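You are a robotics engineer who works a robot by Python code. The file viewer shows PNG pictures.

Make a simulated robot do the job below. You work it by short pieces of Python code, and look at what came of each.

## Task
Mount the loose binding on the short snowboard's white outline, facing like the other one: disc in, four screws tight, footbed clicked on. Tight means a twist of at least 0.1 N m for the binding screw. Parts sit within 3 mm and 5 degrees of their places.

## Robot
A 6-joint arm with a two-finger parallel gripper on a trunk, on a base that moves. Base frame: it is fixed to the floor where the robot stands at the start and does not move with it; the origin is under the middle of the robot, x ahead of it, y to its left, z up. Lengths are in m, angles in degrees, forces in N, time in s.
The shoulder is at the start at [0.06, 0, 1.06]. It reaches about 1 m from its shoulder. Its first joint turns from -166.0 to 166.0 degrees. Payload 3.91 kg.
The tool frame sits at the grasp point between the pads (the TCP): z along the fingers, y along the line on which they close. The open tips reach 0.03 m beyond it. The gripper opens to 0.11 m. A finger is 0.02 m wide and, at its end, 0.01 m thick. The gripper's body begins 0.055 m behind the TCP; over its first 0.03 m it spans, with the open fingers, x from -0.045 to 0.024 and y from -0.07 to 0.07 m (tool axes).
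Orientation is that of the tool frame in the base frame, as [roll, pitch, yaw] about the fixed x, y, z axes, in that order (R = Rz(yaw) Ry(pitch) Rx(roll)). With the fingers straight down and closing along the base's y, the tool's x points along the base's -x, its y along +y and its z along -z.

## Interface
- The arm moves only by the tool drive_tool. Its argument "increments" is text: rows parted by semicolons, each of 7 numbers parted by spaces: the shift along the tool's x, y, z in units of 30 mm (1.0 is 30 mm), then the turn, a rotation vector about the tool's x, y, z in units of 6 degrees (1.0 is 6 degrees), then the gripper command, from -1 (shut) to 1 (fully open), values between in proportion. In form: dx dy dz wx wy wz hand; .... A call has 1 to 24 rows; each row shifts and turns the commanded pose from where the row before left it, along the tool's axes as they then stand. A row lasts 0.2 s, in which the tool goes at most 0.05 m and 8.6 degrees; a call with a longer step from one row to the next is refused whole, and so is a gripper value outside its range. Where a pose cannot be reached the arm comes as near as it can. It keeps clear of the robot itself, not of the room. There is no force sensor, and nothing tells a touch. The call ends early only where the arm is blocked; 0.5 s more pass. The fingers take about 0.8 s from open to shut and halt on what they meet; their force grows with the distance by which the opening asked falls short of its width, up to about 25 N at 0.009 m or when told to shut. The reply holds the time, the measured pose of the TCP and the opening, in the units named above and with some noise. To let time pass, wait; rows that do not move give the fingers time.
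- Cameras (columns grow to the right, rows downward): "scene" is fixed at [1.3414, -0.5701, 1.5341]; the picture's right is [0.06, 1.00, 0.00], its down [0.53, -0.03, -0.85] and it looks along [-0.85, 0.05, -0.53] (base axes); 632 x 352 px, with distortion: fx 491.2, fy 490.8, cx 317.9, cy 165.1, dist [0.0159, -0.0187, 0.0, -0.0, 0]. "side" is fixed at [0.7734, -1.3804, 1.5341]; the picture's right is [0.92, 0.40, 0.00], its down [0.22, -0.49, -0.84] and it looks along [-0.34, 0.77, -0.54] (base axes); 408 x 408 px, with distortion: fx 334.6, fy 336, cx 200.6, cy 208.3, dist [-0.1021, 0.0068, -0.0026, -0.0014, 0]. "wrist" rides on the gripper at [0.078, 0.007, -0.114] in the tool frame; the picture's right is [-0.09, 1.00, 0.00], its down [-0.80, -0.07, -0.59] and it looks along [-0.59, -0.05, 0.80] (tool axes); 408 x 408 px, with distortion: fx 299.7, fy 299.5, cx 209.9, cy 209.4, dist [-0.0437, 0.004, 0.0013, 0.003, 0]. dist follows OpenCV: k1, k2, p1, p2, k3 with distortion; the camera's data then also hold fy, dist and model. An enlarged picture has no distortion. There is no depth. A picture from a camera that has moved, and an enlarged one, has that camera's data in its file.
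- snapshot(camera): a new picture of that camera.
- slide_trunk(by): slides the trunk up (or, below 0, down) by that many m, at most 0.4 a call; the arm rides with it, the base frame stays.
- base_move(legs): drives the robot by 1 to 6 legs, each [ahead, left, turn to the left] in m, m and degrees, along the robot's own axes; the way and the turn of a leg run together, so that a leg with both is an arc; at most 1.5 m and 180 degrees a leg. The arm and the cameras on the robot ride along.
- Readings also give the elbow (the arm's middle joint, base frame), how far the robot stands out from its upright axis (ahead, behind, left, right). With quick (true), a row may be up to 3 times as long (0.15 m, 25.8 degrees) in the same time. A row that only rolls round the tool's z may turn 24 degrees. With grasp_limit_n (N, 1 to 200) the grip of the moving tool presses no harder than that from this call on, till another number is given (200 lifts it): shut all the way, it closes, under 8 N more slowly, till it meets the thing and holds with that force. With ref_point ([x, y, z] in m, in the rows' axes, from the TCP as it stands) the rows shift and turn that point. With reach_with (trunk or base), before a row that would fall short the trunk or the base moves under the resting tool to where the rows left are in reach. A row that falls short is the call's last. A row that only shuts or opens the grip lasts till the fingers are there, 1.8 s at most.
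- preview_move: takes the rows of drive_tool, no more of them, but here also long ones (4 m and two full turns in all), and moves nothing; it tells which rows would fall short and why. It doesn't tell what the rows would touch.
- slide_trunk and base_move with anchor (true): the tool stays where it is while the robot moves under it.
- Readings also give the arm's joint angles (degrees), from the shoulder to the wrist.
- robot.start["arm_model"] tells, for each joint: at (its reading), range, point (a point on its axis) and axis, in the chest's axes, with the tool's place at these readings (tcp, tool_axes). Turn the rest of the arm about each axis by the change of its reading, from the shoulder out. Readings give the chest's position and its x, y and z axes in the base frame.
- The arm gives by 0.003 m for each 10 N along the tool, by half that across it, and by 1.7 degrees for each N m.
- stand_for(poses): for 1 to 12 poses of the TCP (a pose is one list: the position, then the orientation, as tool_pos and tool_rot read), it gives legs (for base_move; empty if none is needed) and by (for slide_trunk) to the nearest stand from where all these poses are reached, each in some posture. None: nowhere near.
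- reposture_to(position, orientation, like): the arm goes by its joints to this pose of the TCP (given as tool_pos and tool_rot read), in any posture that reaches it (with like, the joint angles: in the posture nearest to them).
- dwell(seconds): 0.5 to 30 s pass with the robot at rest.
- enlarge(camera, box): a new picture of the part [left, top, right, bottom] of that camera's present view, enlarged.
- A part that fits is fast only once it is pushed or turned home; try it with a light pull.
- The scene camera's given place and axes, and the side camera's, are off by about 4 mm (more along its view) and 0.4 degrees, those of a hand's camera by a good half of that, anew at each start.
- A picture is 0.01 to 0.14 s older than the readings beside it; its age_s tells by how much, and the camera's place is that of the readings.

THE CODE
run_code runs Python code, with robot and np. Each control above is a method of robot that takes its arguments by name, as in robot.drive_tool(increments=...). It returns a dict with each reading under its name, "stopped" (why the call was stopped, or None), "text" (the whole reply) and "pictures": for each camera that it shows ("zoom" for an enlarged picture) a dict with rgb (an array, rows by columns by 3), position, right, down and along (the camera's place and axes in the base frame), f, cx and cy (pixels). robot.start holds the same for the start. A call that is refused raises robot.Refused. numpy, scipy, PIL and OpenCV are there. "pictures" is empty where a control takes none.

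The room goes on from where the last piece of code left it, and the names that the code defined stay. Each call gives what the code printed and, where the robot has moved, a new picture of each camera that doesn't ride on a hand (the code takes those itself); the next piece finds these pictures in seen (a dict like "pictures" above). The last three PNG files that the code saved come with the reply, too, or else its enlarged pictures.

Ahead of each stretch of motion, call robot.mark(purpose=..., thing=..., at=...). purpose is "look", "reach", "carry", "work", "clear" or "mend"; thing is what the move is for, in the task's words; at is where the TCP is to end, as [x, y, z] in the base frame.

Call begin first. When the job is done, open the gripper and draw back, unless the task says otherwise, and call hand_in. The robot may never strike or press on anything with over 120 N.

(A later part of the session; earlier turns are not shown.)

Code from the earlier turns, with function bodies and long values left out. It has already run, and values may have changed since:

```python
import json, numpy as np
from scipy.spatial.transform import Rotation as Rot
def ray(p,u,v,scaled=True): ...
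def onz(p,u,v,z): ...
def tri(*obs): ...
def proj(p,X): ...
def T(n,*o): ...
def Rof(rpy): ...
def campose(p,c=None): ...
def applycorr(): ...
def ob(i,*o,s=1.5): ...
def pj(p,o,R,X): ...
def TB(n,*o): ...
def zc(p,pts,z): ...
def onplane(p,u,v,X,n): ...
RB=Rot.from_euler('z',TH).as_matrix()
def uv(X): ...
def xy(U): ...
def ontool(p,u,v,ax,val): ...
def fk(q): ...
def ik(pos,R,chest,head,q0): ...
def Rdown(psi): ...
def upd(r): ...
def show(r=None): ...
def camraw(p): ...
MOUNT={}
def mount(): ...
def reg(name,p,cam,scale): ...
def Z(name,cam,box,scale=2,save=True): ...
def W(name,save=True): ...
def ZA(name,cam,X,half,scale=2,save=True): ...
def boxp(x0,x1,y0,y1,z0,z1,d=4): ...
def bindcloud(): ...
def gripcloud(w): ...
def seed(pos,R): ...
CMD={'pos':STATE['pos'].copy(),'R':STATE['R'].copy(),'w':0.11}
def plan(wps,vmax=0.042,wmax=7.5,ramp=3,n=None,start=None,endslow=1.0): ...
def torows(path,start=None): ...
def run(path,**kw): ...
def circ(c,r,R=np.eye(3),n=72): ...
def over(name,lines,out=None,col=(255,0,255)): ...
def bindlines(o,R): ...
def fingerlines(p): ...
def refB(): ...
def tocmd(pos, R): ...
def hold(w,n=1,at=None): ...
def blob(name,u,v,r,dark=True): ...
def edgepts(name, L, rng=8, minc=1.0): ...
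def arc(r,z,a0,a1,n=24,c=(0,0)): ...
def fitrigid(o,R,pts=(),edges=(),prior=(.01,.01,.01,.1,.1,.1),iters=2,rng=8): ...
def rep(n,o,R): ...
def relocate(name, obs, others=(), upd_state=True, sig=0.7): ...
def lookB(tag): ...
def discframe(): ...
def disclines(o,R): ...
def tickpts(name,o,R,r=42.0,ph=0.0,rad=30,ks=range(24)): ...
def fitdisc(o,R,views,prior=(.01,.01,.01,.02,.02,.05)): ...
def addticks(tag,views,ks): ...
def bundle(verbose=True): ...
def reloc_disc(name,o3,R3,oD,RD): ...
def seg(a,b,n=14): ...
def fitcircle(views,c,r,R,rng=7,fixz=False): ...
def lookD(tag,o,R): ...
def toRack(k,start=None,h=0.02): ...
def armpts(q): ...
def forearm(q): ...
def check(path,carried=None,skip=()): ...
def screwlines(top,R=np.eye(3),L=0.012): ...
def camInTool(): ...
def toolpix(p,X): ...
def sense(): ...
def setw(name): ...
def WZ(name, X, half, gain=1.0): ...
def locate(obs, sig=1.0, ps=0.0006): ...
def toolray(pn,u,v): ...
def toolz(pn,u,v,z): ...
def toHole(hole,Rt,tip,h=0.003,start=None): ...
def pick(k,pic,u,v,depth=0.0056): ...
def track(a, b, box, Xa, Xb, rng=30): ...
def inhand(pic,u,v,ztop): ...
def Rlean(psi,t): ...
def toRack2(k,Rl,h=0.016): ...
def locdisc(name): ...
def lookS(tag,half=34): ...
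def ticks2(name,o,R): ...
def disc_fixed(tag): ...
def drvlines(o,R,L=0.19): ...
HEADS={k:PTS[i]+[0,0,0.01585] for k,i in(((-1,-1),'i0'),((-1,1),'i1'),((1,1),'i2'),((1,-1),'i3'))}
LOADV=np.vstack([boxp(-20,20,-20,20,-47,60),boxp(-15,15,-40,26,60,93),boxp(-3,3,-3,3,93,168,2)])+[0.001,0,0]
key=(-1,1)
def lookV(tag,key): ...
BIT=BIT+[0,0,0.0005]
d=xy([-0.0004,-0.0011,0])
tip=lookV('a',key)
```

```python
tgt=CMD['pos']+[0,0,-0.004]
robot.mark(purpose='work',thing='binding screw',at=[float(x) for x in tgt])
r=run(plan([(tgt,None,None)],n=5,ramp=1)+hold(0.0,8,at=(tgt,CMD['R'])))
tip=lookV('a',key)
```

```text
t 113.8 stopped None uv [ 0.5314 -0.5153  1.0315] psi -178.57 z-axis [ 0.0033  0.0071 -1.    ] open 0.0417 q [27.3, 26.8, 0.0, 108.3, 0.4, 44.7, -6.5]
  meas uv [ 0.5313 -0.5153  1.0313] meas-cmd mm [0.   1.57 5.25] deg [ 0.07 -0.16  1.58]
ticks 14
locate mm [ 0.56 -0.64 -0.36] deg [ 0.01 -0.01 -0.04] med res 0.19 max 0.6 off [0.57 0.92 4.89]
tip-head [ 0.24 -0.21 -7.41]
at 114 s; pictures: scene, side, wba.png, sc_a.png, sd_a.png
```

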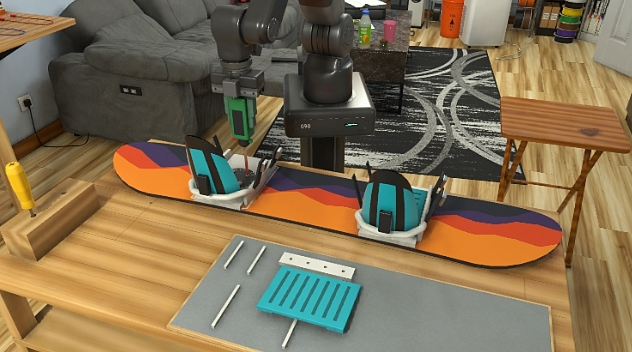

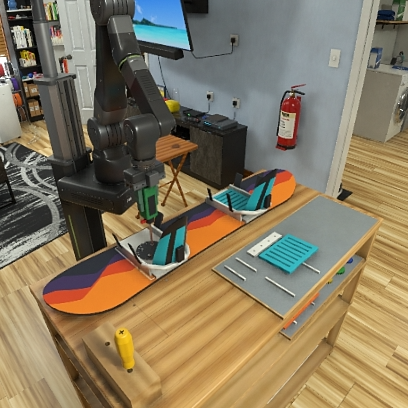

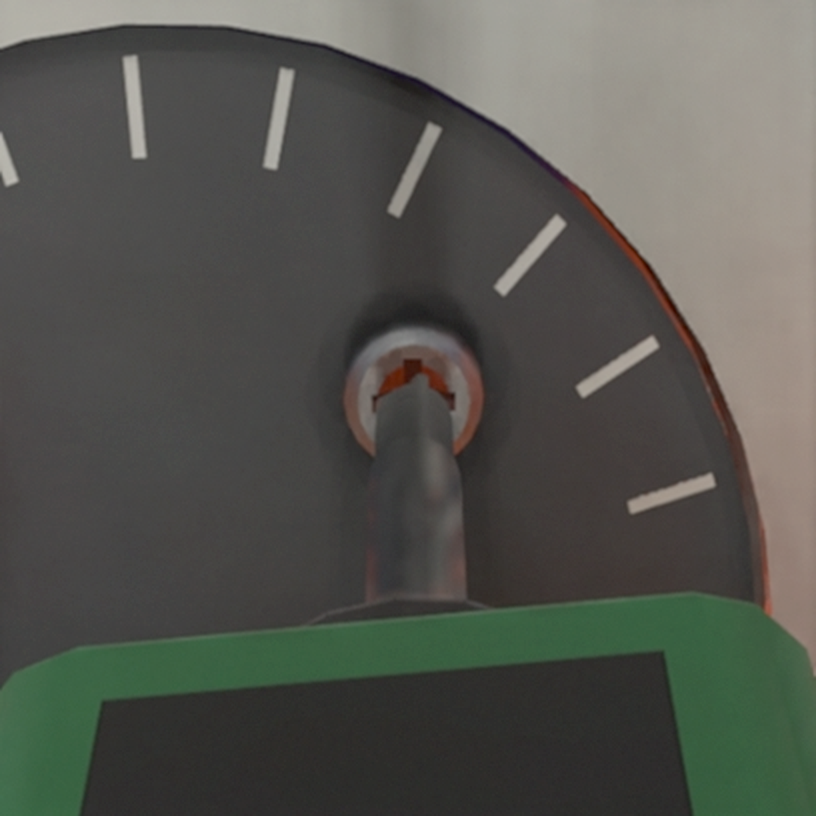

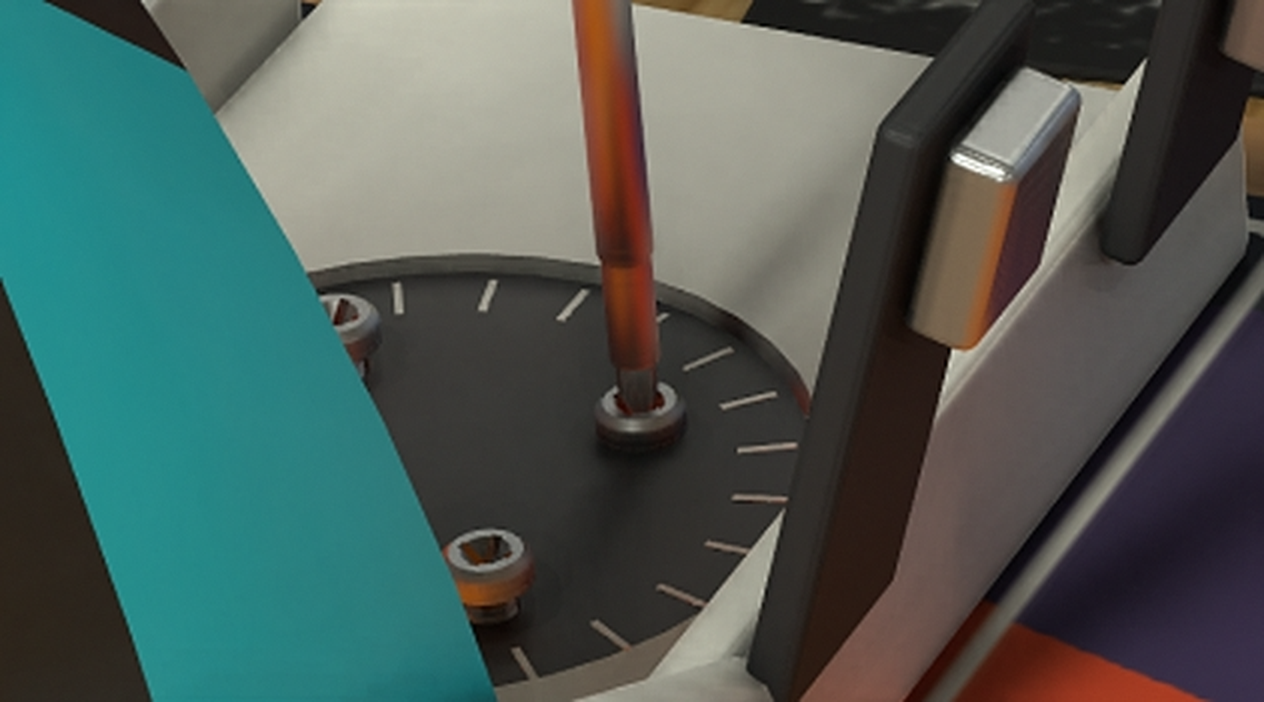

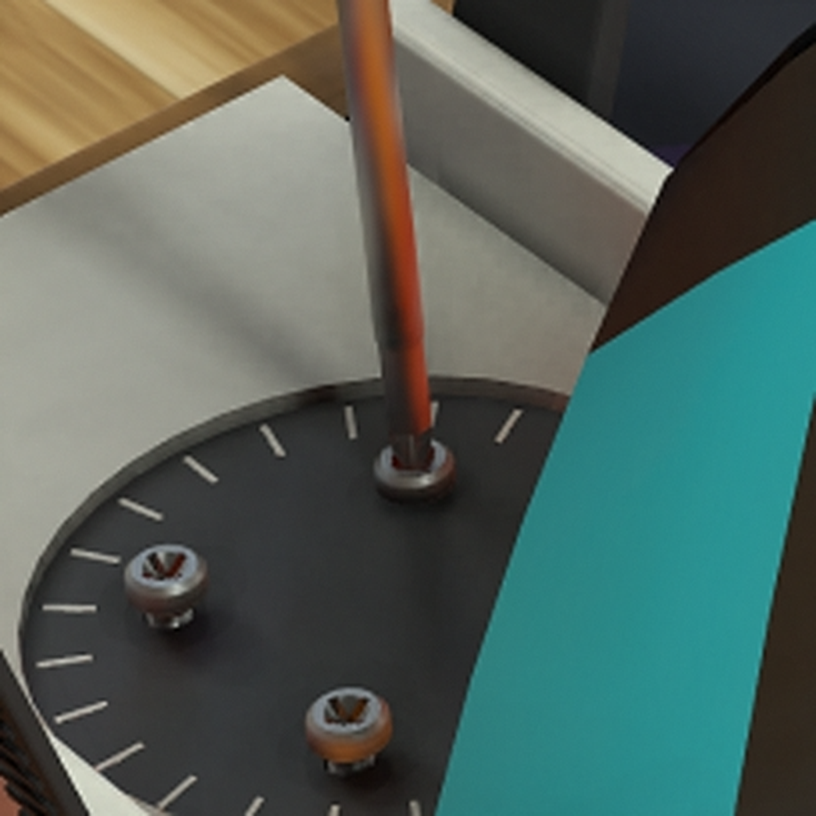

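```python
import time
a=WZ('t1',HEADS[key]-[0,0,0.004],34,gain=1.4)['big'].astype(float); 
time.sleep(1.0)
b=WZ('t2',HEADS[key]-[0,0,0.004],34,gain=1.4)['big'].astype(float)
print(np.abs(a-b).mean(), np.abs(a-b)[330:480,330:490].mean())
s=robot.snapshot(camera='wrist'); print({k:v for k,v in s.items() if k!='pictures'})
```

```text
2.962510913270537 2.3357361111111112
{'stopped': None, 'text': 'taken', 'taken': ''}
at 114 s; pictures: t1.png, t2.png
```

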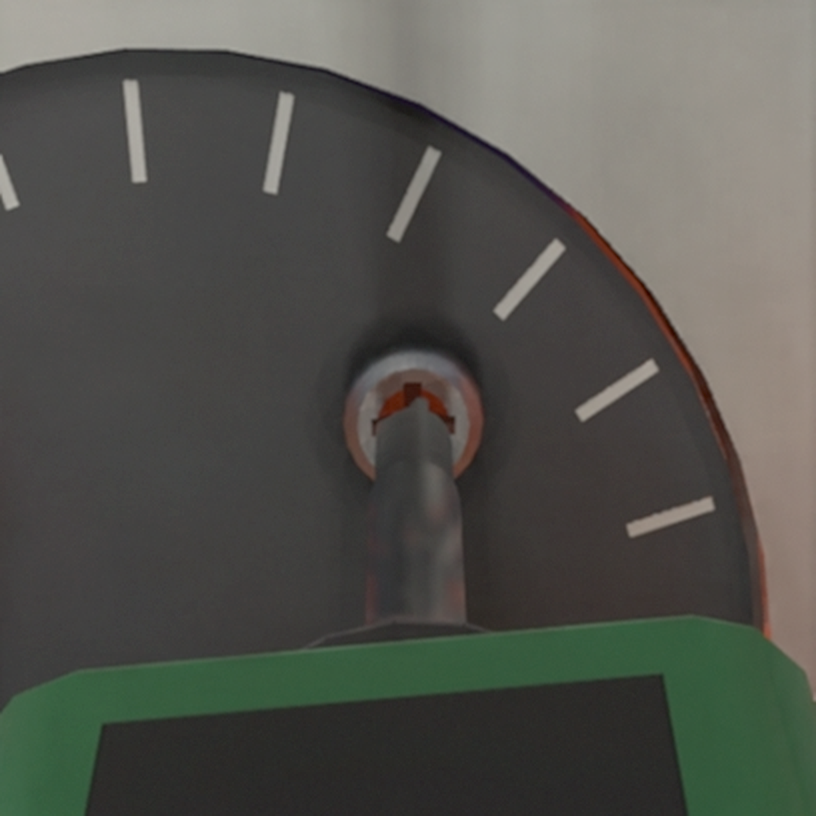

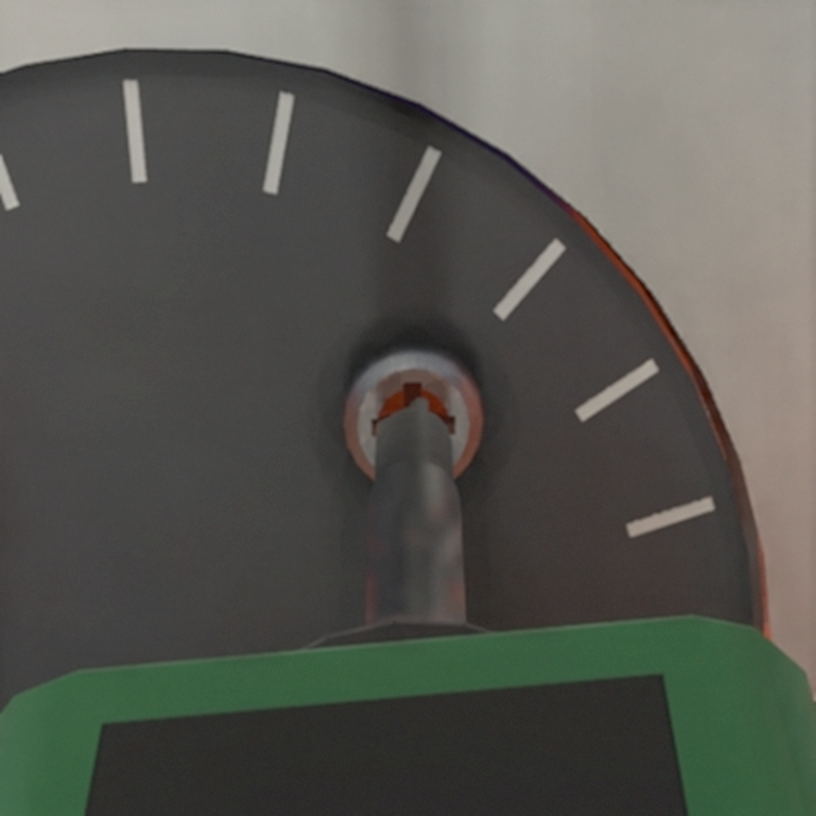

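```python
def nextscrew(k_new,k_old,up,dry=False):
    p0=CMD['pos'].copy(); d=HEADS[k_new]-HEADS[k_old]
    a=p0+[0,0,up+0.002]; e=p0+d+[0,0,up]; m=p0+0.5*d+[0,0,up+0.006]
    path=plan([(p0+[0,0,up*0.8],None,None),(a+0.15*d+[0,0,0.002],None,None),(m,None,None),(e-0.08*d+[0,0,0.003],None,None),(e,None,None)],vmax=0.016,ramp=2)
    check(path,LOADV); print(len(path))
    for q_ in path: print((uv(q_[0]-p0)*1000).round(1),end=' ')
    if dry: return
    robot.mark(purpose='reach',thing='binding screw',at=[float(x) for x in e])
    return run(path)
nextscrew((1,-1),key,0.015,dry=True)
```

```text
clearances {('load', 'new'): (0.0033, 0), ('grip', 'new'): (0.0799, 6)} ik err 0.0 q end [ 32.  31.   0.  99.   0.  50. -10.]
7
[-0.   0.   3.6] [ 0.7 -0.7 14.3] [ 9.9 -9.9 20. ] [ 20.2 -20.2  21. ] [ 30.5 -30.5  19.8] [ 38.  -38.   17.2] [ 40. -40.  15.]
at 114 s; pictures: none, as the robot has not moved
```

```python
r=nextscrew((1,-1),key,0.015); key=(1,-1)
tip=lookV('a',key)
```

```text
clearances {('load', 'new'): (0.0033, 0), ('grip', 'new'): (0.0799, 6)} ik err 0.0 q end [ 32.  31.   0.  99.   0.  50. -10.]
7
[-0.   0.   3.6] [ 0.7 -0.7 14.3] [ 9.9 -9.9 20. ] [ 20.2 -20.2  21. ] [ 30.5 -30.5  19.8] [ 38.  -38.   17.2] [ 40. -40.  15.] t 115.6 stopped None uv [ 0.5708 -0.5575  1.0432] psi -179.97 z-axis [ 0.0035  0.0035 -1.    ] open 0.0417 q [32.3, 30.3, 0.0, 99.6, 0.3, 50.0, -9.9]
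  meas uv [ 0.5711 -0.5571  1.0431] meas-cmd mm [-0.21 -0.28  2.03] deg [-0.05 -0.13  0.11]
ticks 15
locate mm [ 2.75  1.13 -0.85] deg [ 0.01 -0.02  0.12] med res 0.21 max 1.0 off [2.55 0.86 1.18]
tip-head [ 2.17 -0.64  3.88]
at 116 s; pictures: scene, side, wba.png, sc_a.png, sd_a.png
```

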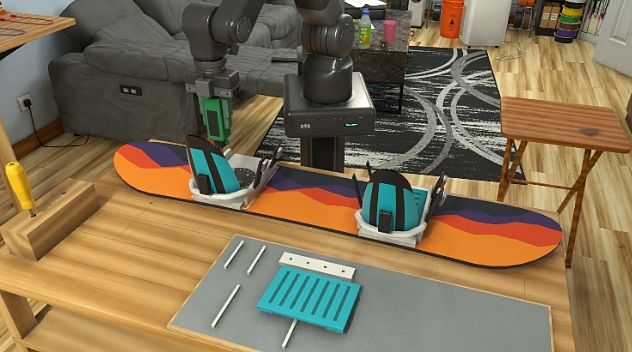

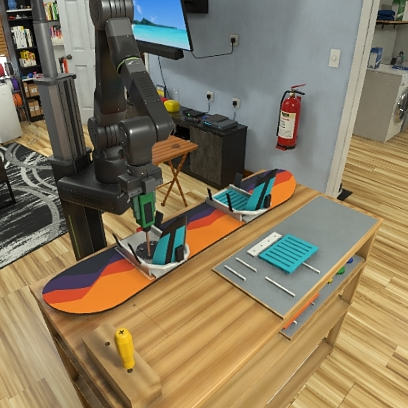

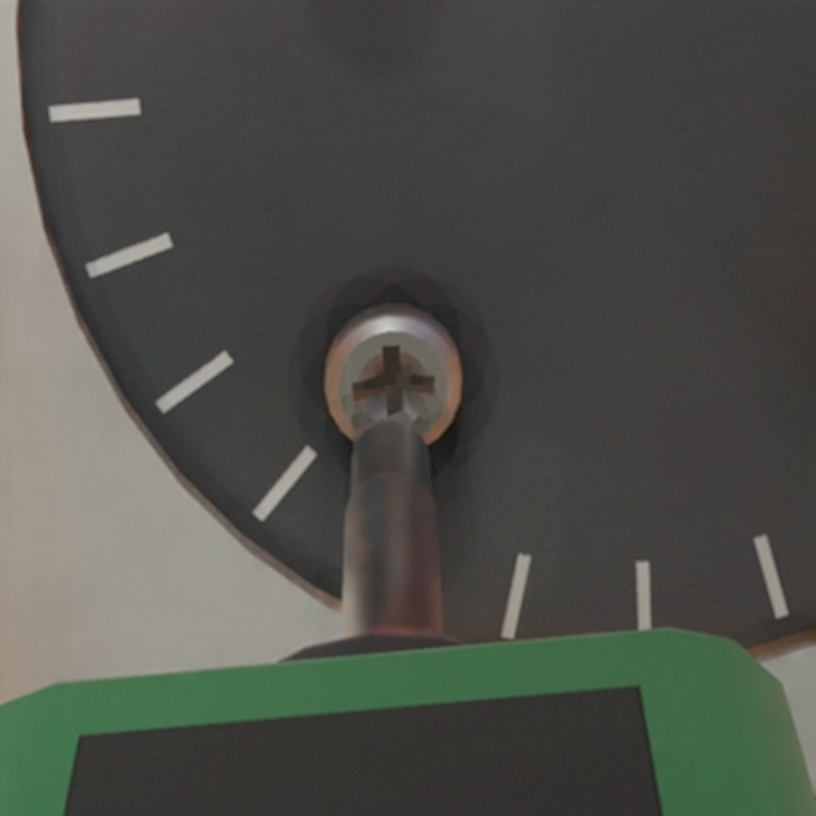

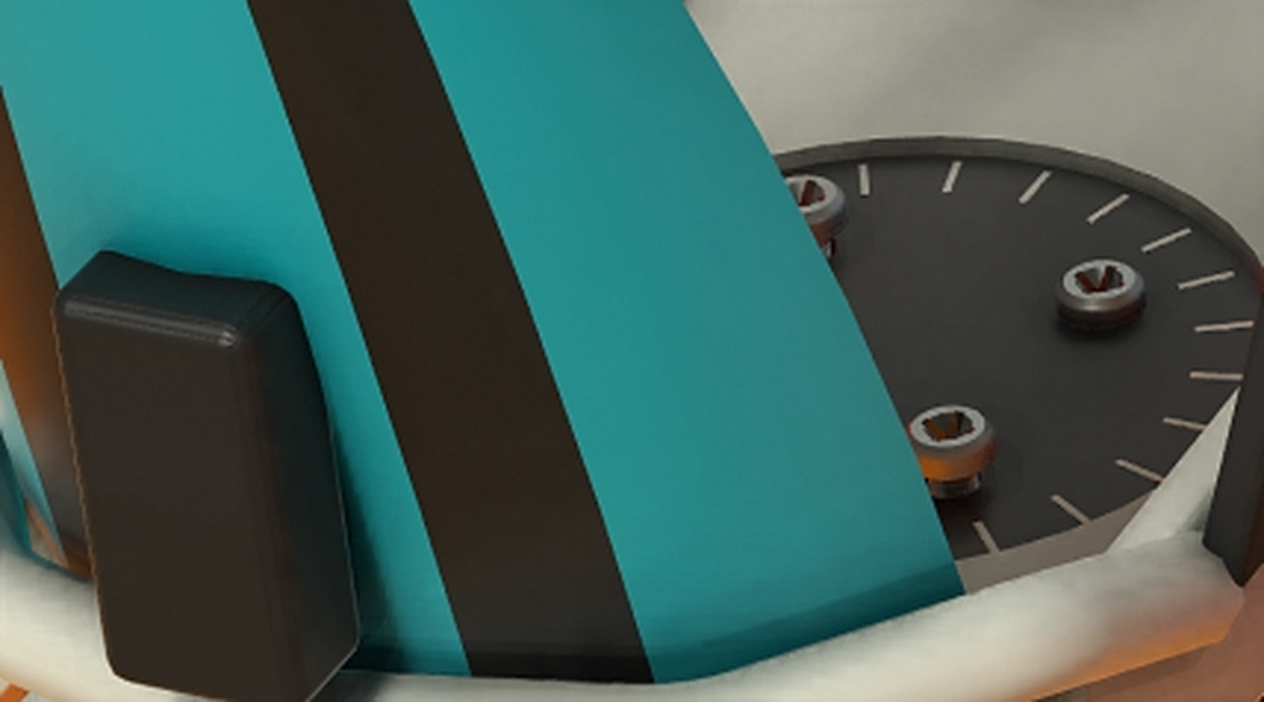

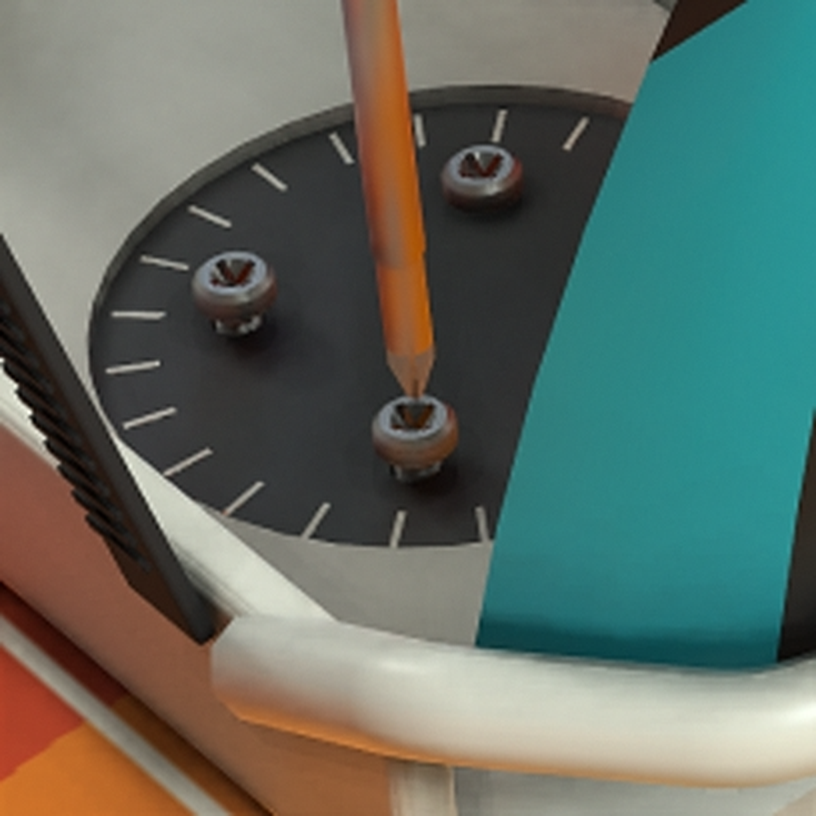

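```python
X=HEADS[key]
for nm in ['wba','sd_a']:
    print(nm,'head',proj(nm,X),'tip',proj(nm,tip))
ZA('s1','side',X+[0,0,0.003],8); WZ('w1',X,34,gain=1.4)
print(proj('s1',X),proj('s1',tip))
```

```text
wba head [393.5593 387.4947] tip [388.0625 430.3506]
sd_a head [417.4643 420.5842] tip [420.9479 407.6588]
[418.0602 425.6343] [422.2406 410.1234]
at 116 s; pictures: s1.png, w1.png
```

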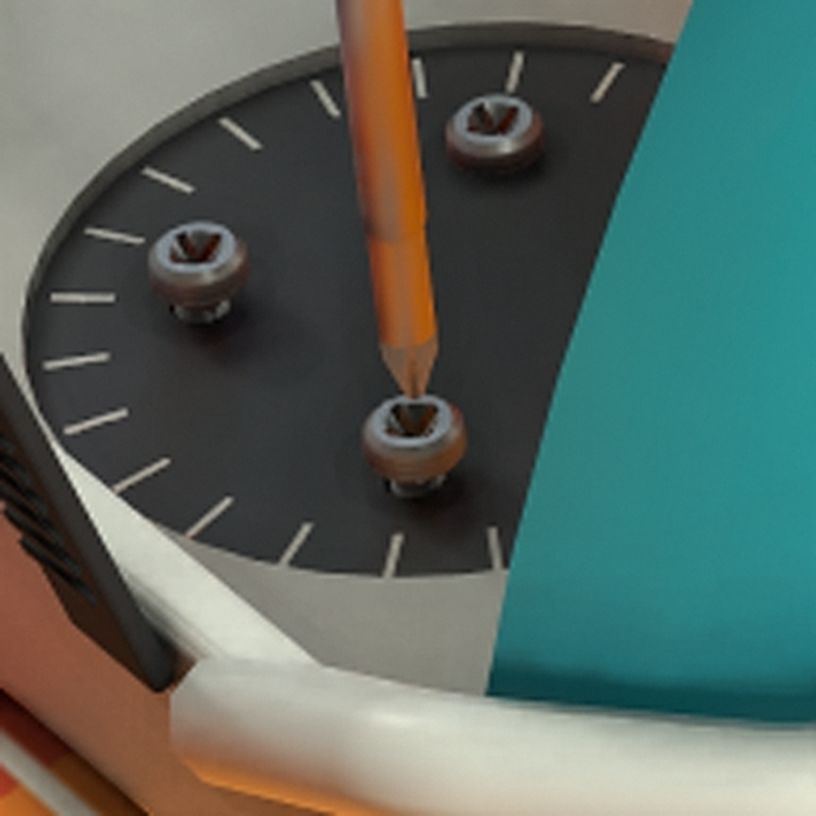

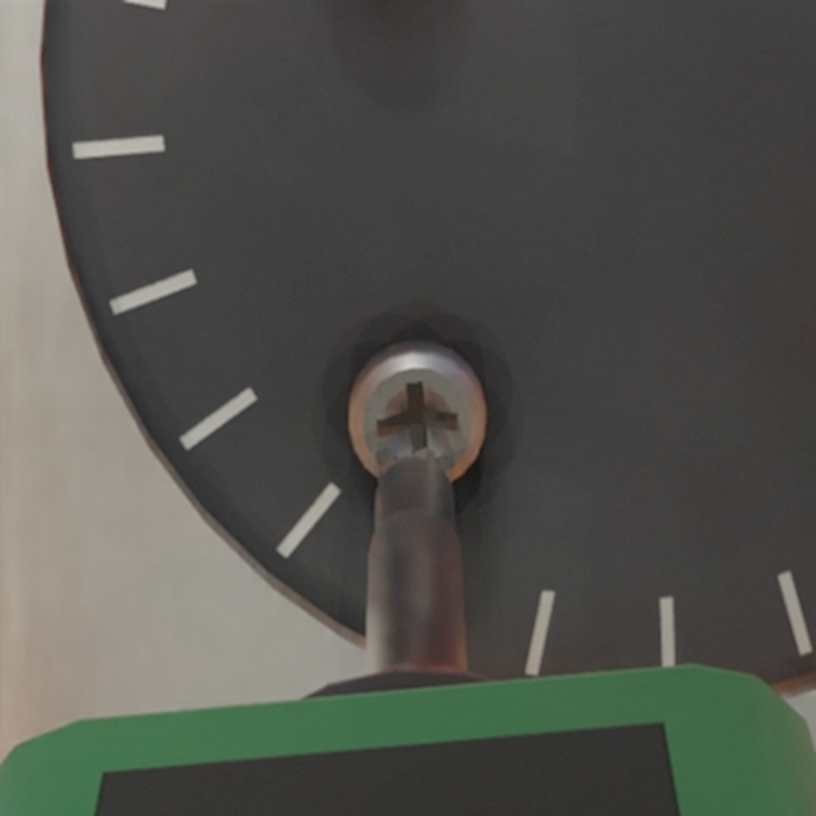

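```python
def drive_screw(tip,key,bias=(0,0)):
    e=uv(tip-HEADS[key]); lat=RB@np.array([-e[0]+bias[0],-e[1]+bias[1],0]); p0=CMD['pos'].copy(); R=CMD['R']
    zs=np.r_[e[2]-0.0008,e[2]*0.35,0.0,-0.0015,-0.003,-0.0045,-0.006,-0.007,np.linspace(-0.0074,-0.0112,12),[-0.0112]*4]
    fr=np.r_[0.55,1,np.ones(22)]
    path=[(p0+f_*lat+[0,0,z_-e[2]],R.copy(),0.0) for f_,z_ in zip(fr,zs)]
    robot.mark(purpose='work',thing='binding screw',at=[float(x) for x in path[-1][0]])
    return run(path)
r=drive_screw(tip,key,bias=(0.0002,0))
tip=lookV('a',key)
```

```text
t 120.5 stopped None uv [ 0.5692 -0.5558  1.034 ] psi -179.87 z-axis [ 0.007  0.007 -1.   ] open 0.0417 q [32.4, 31.2, 0.0, 100.4, 0.4, 48.1, -10.1]
  meas uv [ 0.5694 -0.5558  1.0331] meas-cmd mm [0.13 0.41 7.12] deg [ 0.09 -0.32  0.17]
ticks 21
locate mm [ 2.01 -0.18 -2.04] deg [-0.   -0.02  0.16] med res 0.17 max 1.0 off [2.14 0.23 5.08]
tip-head [ 0.35 -0.24 -7.3 ]
at 122 s; pictures: scene, side, wba.png, sc_a.png, sd_a.png
```

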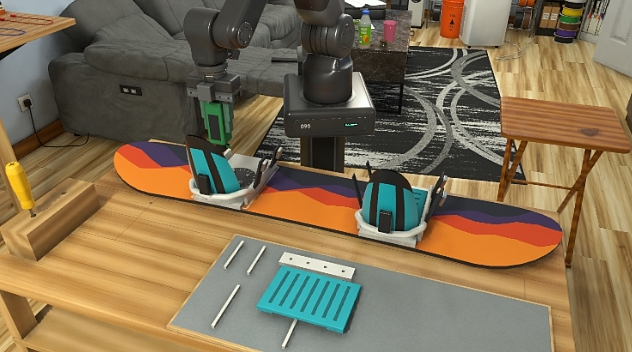

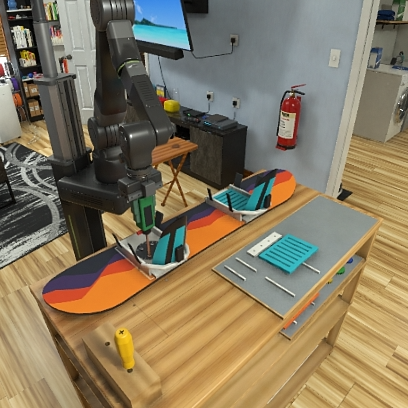

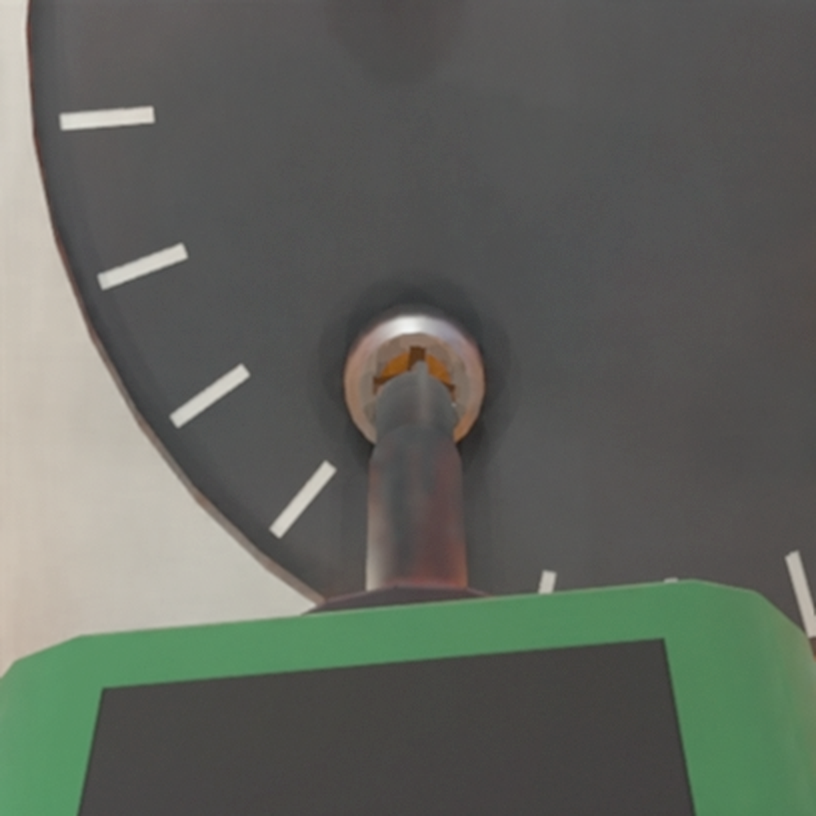

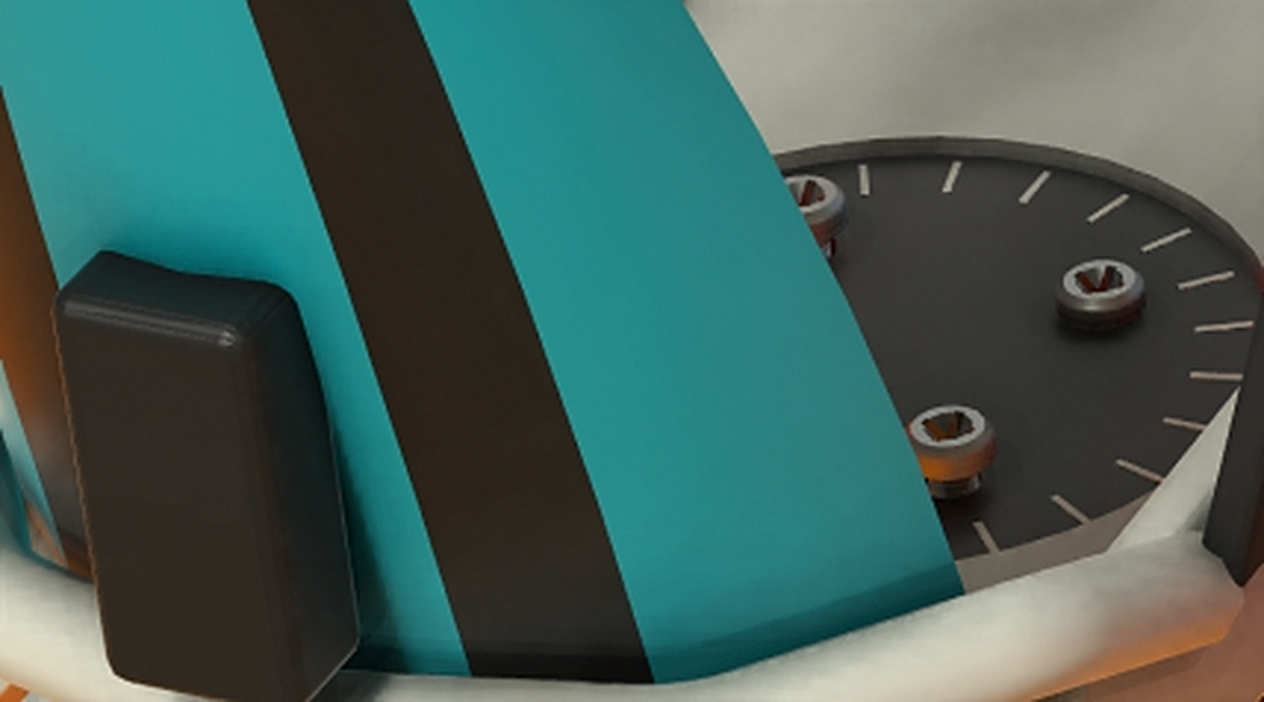

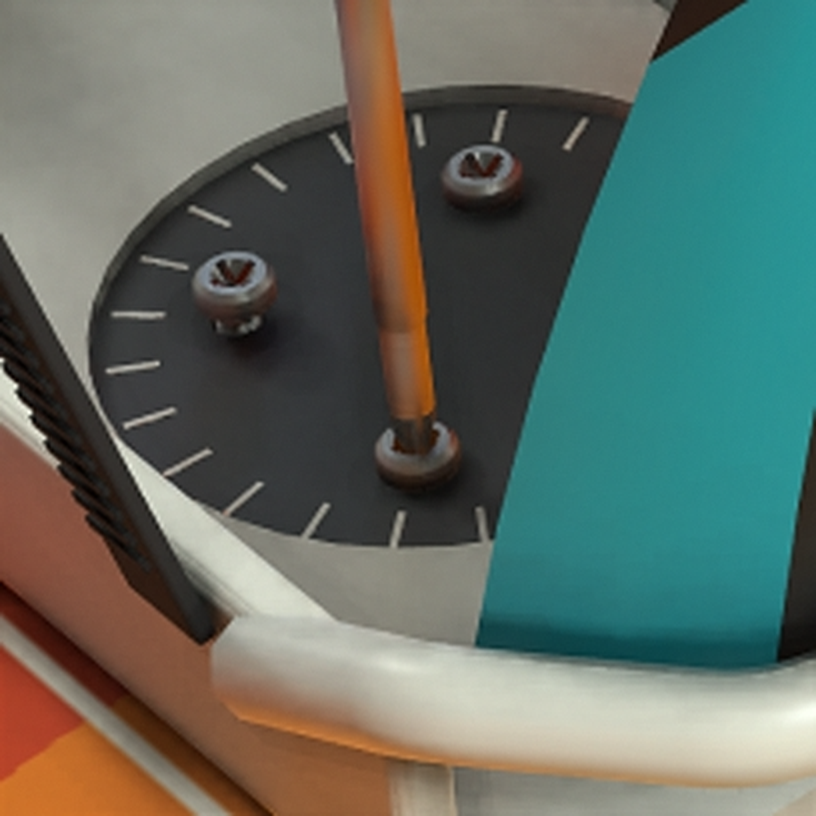

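```python
def twist(n=4):
    out=[]
    for i in range(n):
        s=robot.snapshot(camera='wrist')['pictures']['wrist']; o,R=camraw(s); R1=R@MOUNT['R'].T; p1=o-R1@MOUNT['t']
        out.append(np.r_[uv(p1-CMD['pos'])*1000,np.degrees(RB.T@Rot.from_matrix(R1@CMD['R'].T).as_rotvec())])
    print(np.array(out).round(2))
twist()
tip=lookV('a',key)
```

```text
[[-0.69  0.11  4.94 -0.01 -0.29  0.23]
 [-0.69  0.11  4.94 -0.01 -0.29  0.23]
 [-0.69  0.11  4.94 -0.01 -0.29  0.23]
 [-0.69  0.11  4.94 -0.01 -0.29  0.23]]
ticks 21
locate mm [-0.02 -0.01 -0.01] deg [ 0.   -0.01  0.04] med res 0.18 max 0.9 off [2.12 0.21 5.07]
tip-head [ 0.36 -0.24 -7.31]
at 122 s; pictures: wba.png, sc_a.png, sd_a.png
```

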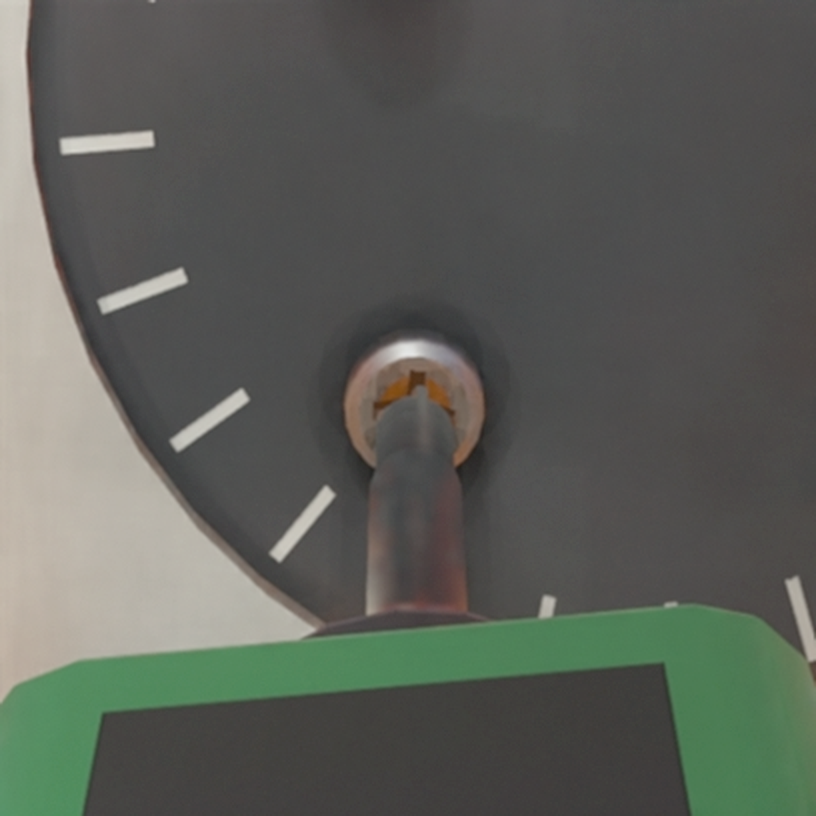

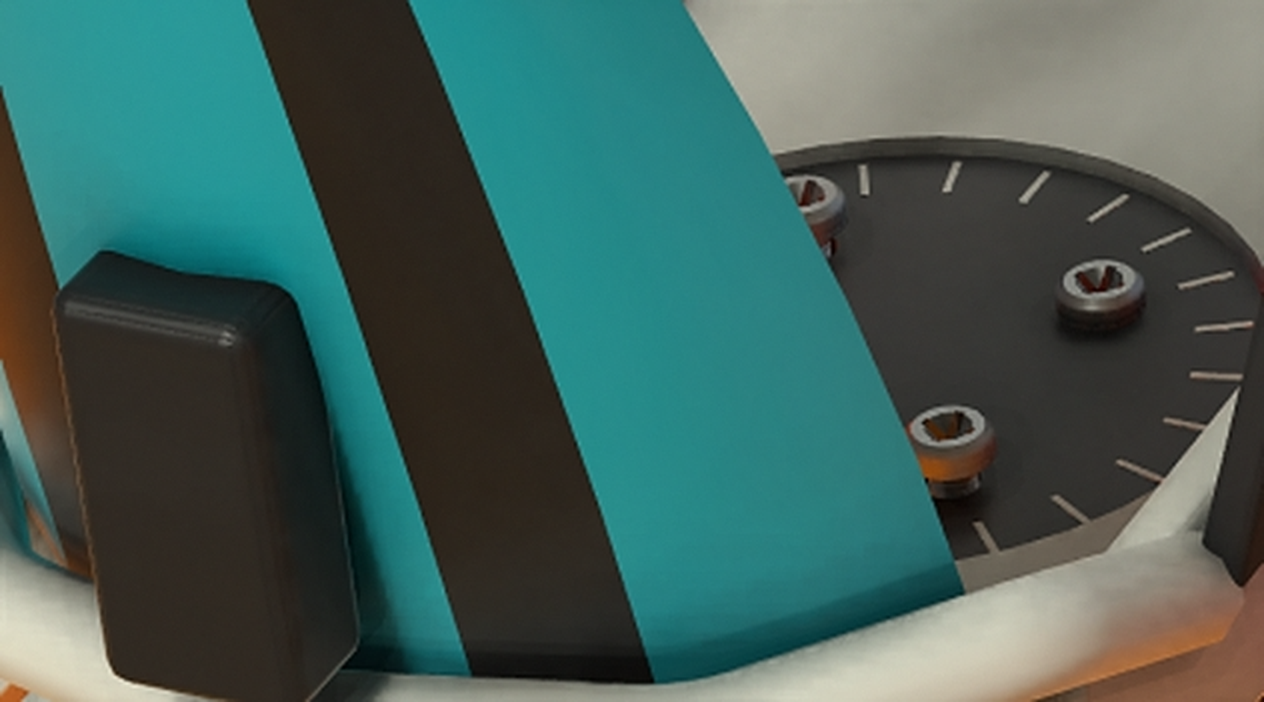

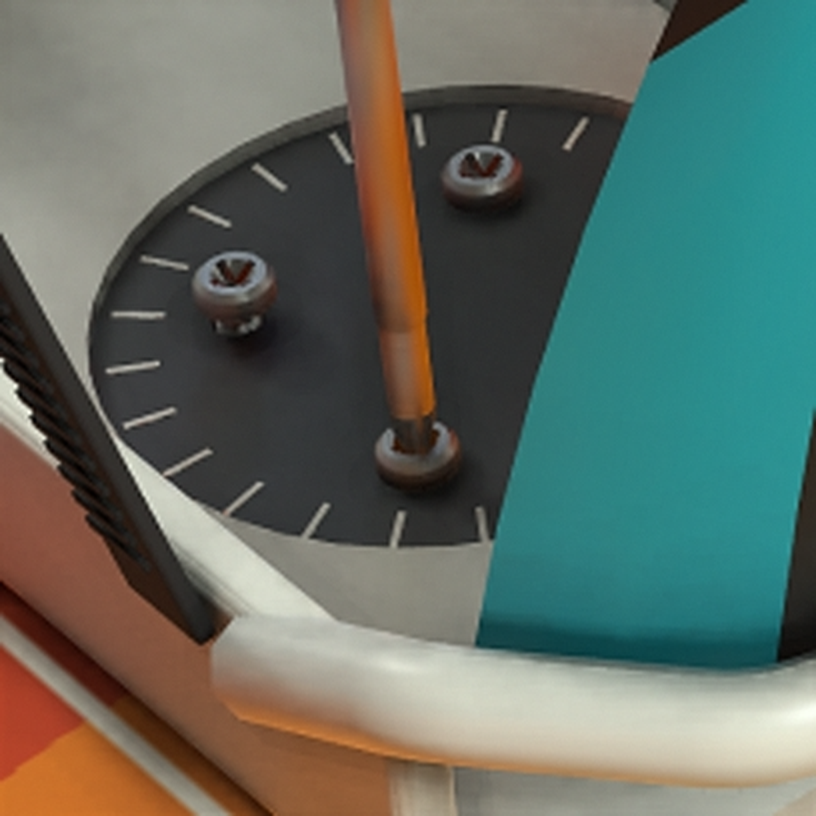

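```python
r=upd(robot.dwell(seconds=1.0)); sense(); show(r); twist(1)
tip=lookV('a',key)
```

```text
t 122.6 stopped None uv [ 0.5698 -0.5564  1.0306] psi -179.37 z-axis [ 0.0069  0.0053 -1.    ] open 0.0417 q [32.4, 31.3, 0.0, 100.5, 0.4, 47.9, -10.7]
[[-0.37  0.9   4.94  0.02 -0.29  0.68]]
ticks 21
locate mm [2.03 0.17 0.29] deg [ 0.01 -0.02  0.07] med res 0.18 max 0.9 off [2.2  0.41 5.04]
tip-head [ 0.38 -0.23 -7.34]
at 123 s; pictures: scene, side, wba.png, sc_a.png, sd_a.png
```

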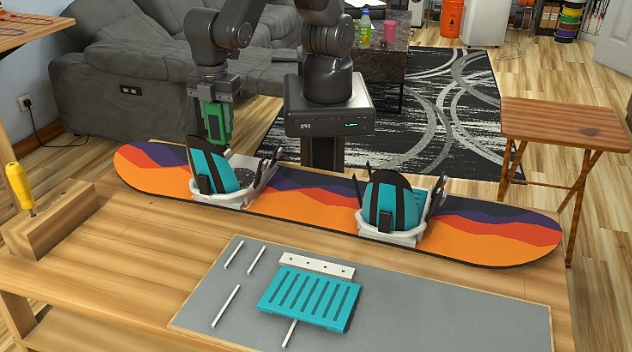

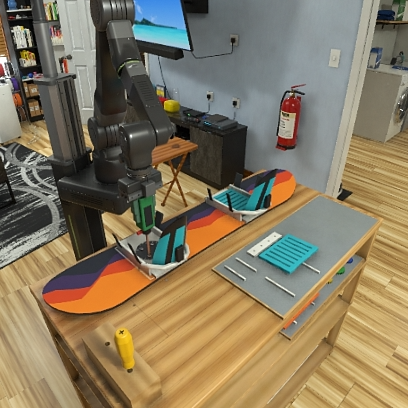

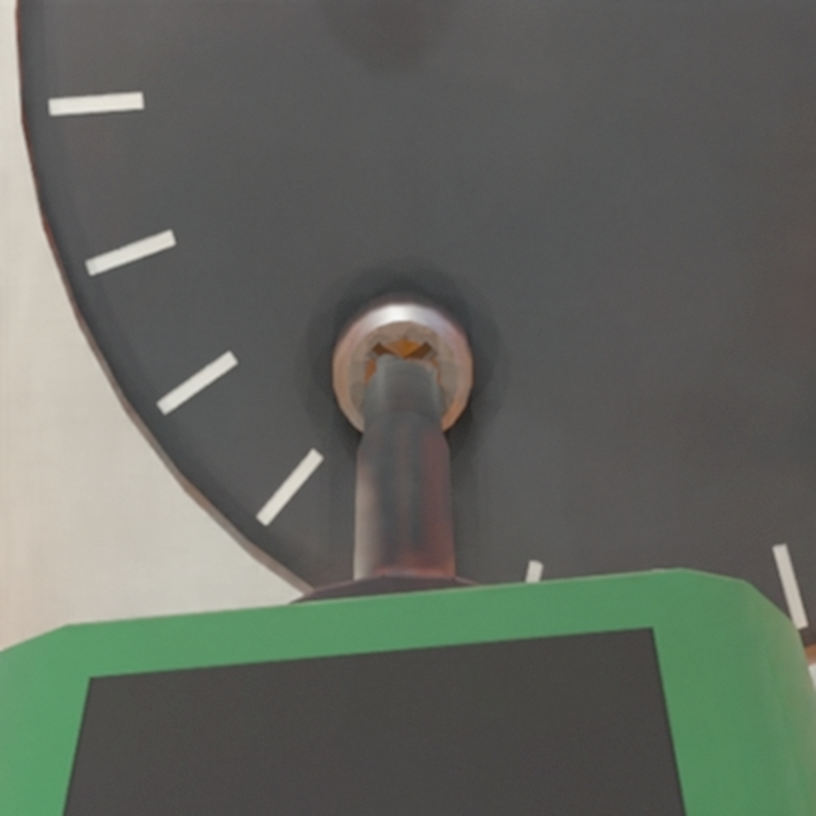

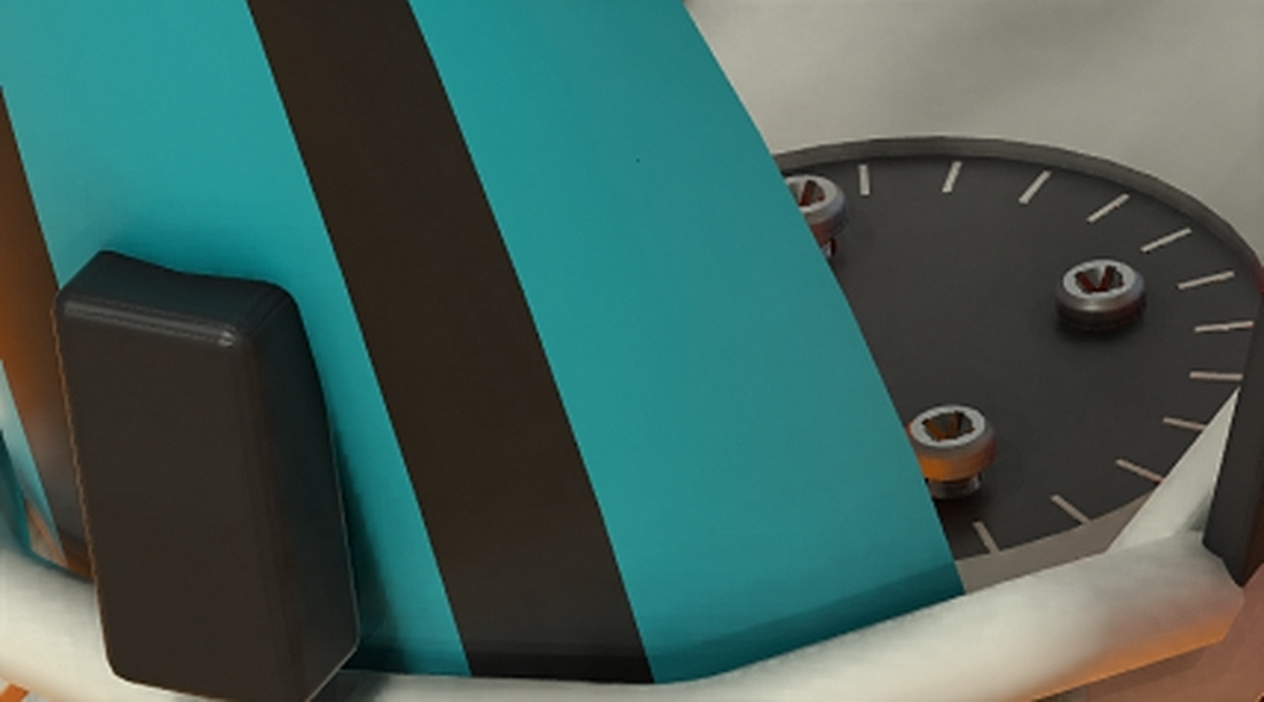

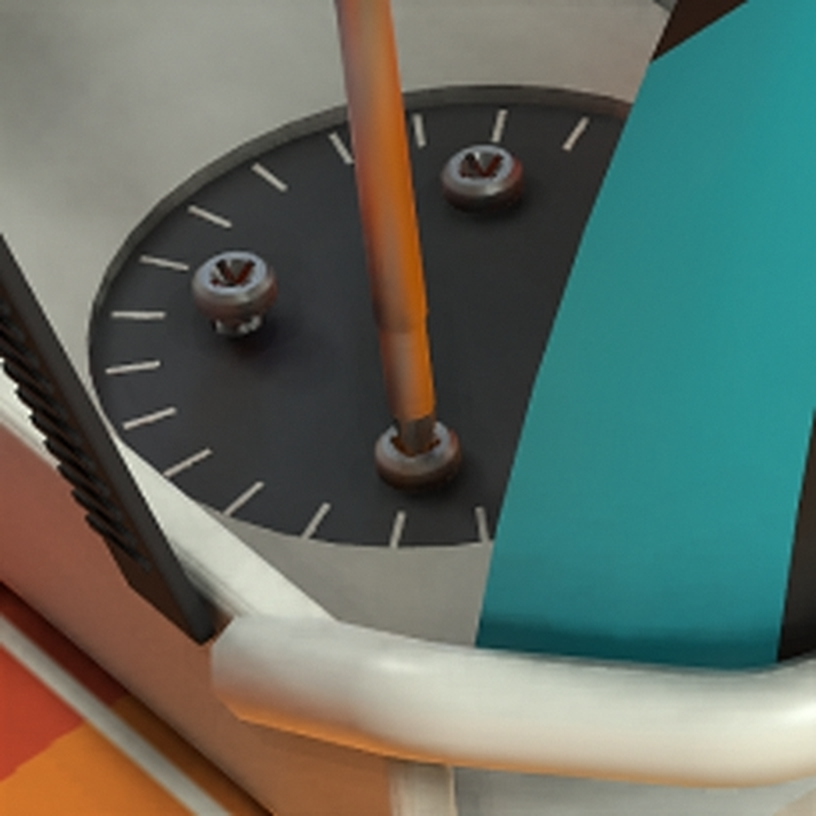

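```python
r=upd(robot.dwell(seconds=1.0)); sense(); show(r); twist(1)
WZ('t1',HEADS[key]-[0,0,0.004],34,gain=1.4);
```

```text
t 123.7 stopped None uv [ 0.5698 -0.5564  1.0306] psi -179.27 z-axis [ 0.0069  0.0053 -1.    ] open 0.0417 q [32.4, 31.3, 0.0, 100.5, 0.4, 47.9, -10.8]
[[-0.45 -0.37  6.31  0.04 -0.27  0.77]]
at 124 s; pictures: scene, side, t1.png
```

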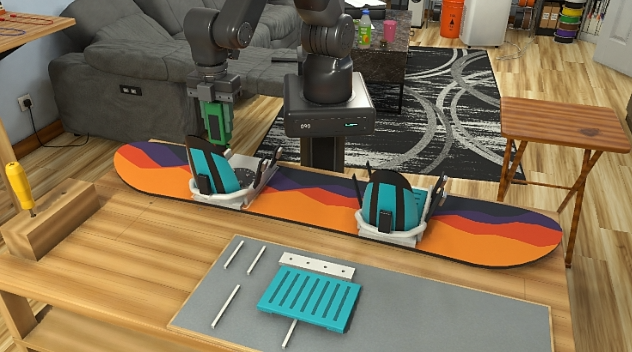

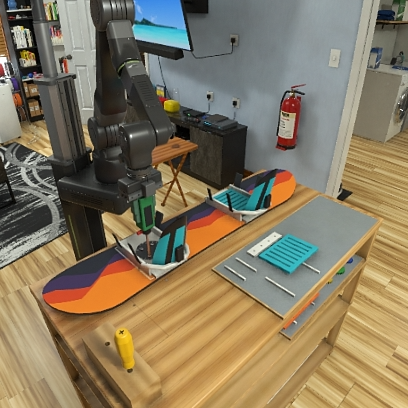

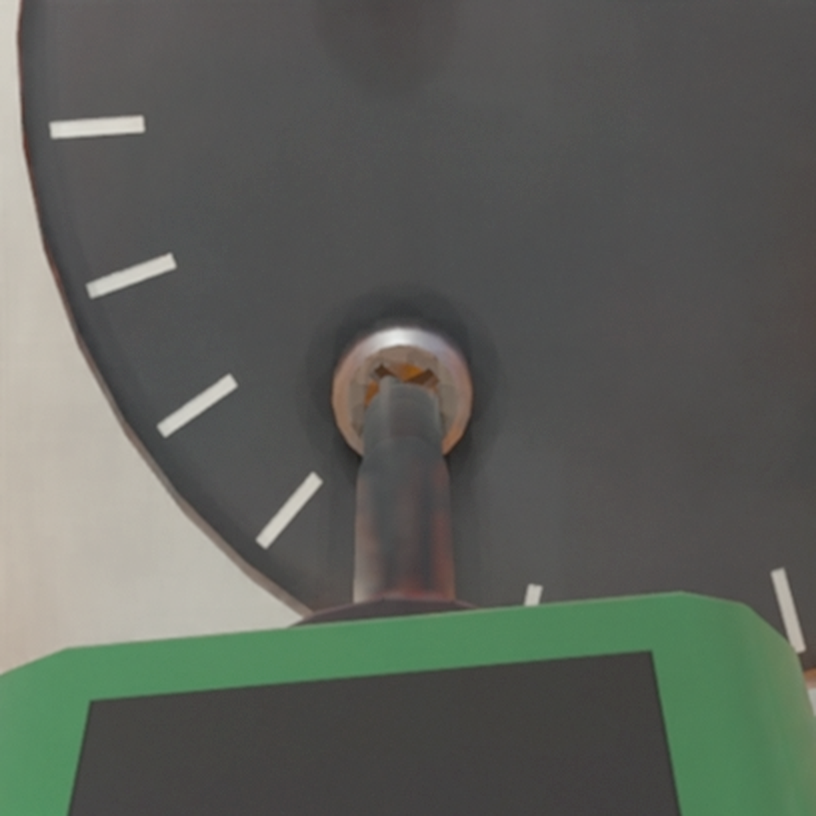

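```python
r=nextscrew((-1,-1),key,0.0145); key=(-1,-1)
tip=lookV('a',key); twist(1)
```

```text
clearances {('grip', 'new'): (0.0733, 0), ('load', 'new'): (0.0031, 0)} ik err 0.0 q end [ 33.  27.   0. 106.   0.  47. -11.]
6
[-0.   0.   3.6] [-0.8 -0.  14.1] [-13.1  -0.   20. ] [-27.3  -0.1  19.9] [-37.6  -0.1  17.1] [-40.   -0.1  14.5] t 125.2 stopped None uv [ 0.5276 -0.5575  1.0427] psi -179.97 z-axis [ 0.0035  0.0017 -1.    ] open 0.0417 q [33.5, 26.3, 0.0, 106.1, 0.3, 47.3, -11.1]
  meas uv [ 0.5284 -0.5567  1.0423] meas-cmd mm [-0.9  -0.37  1.83] deg [-0.09 -0.16  0.14]
ticks 7
locate mm [2.77 0.1  0.49] deg [ 0.   -0.    0.01] med res 0.13 max 1.1 off [ 1.87 -0.27  2.32]
tip-head [-0.46 -1.25  4.44]
[[ 0.28  0.8   1.28 -0.   -0.19  0.14]]
at 125 s; pictures: scene, side, wba.png, sc_a.png, sd_a.png
```

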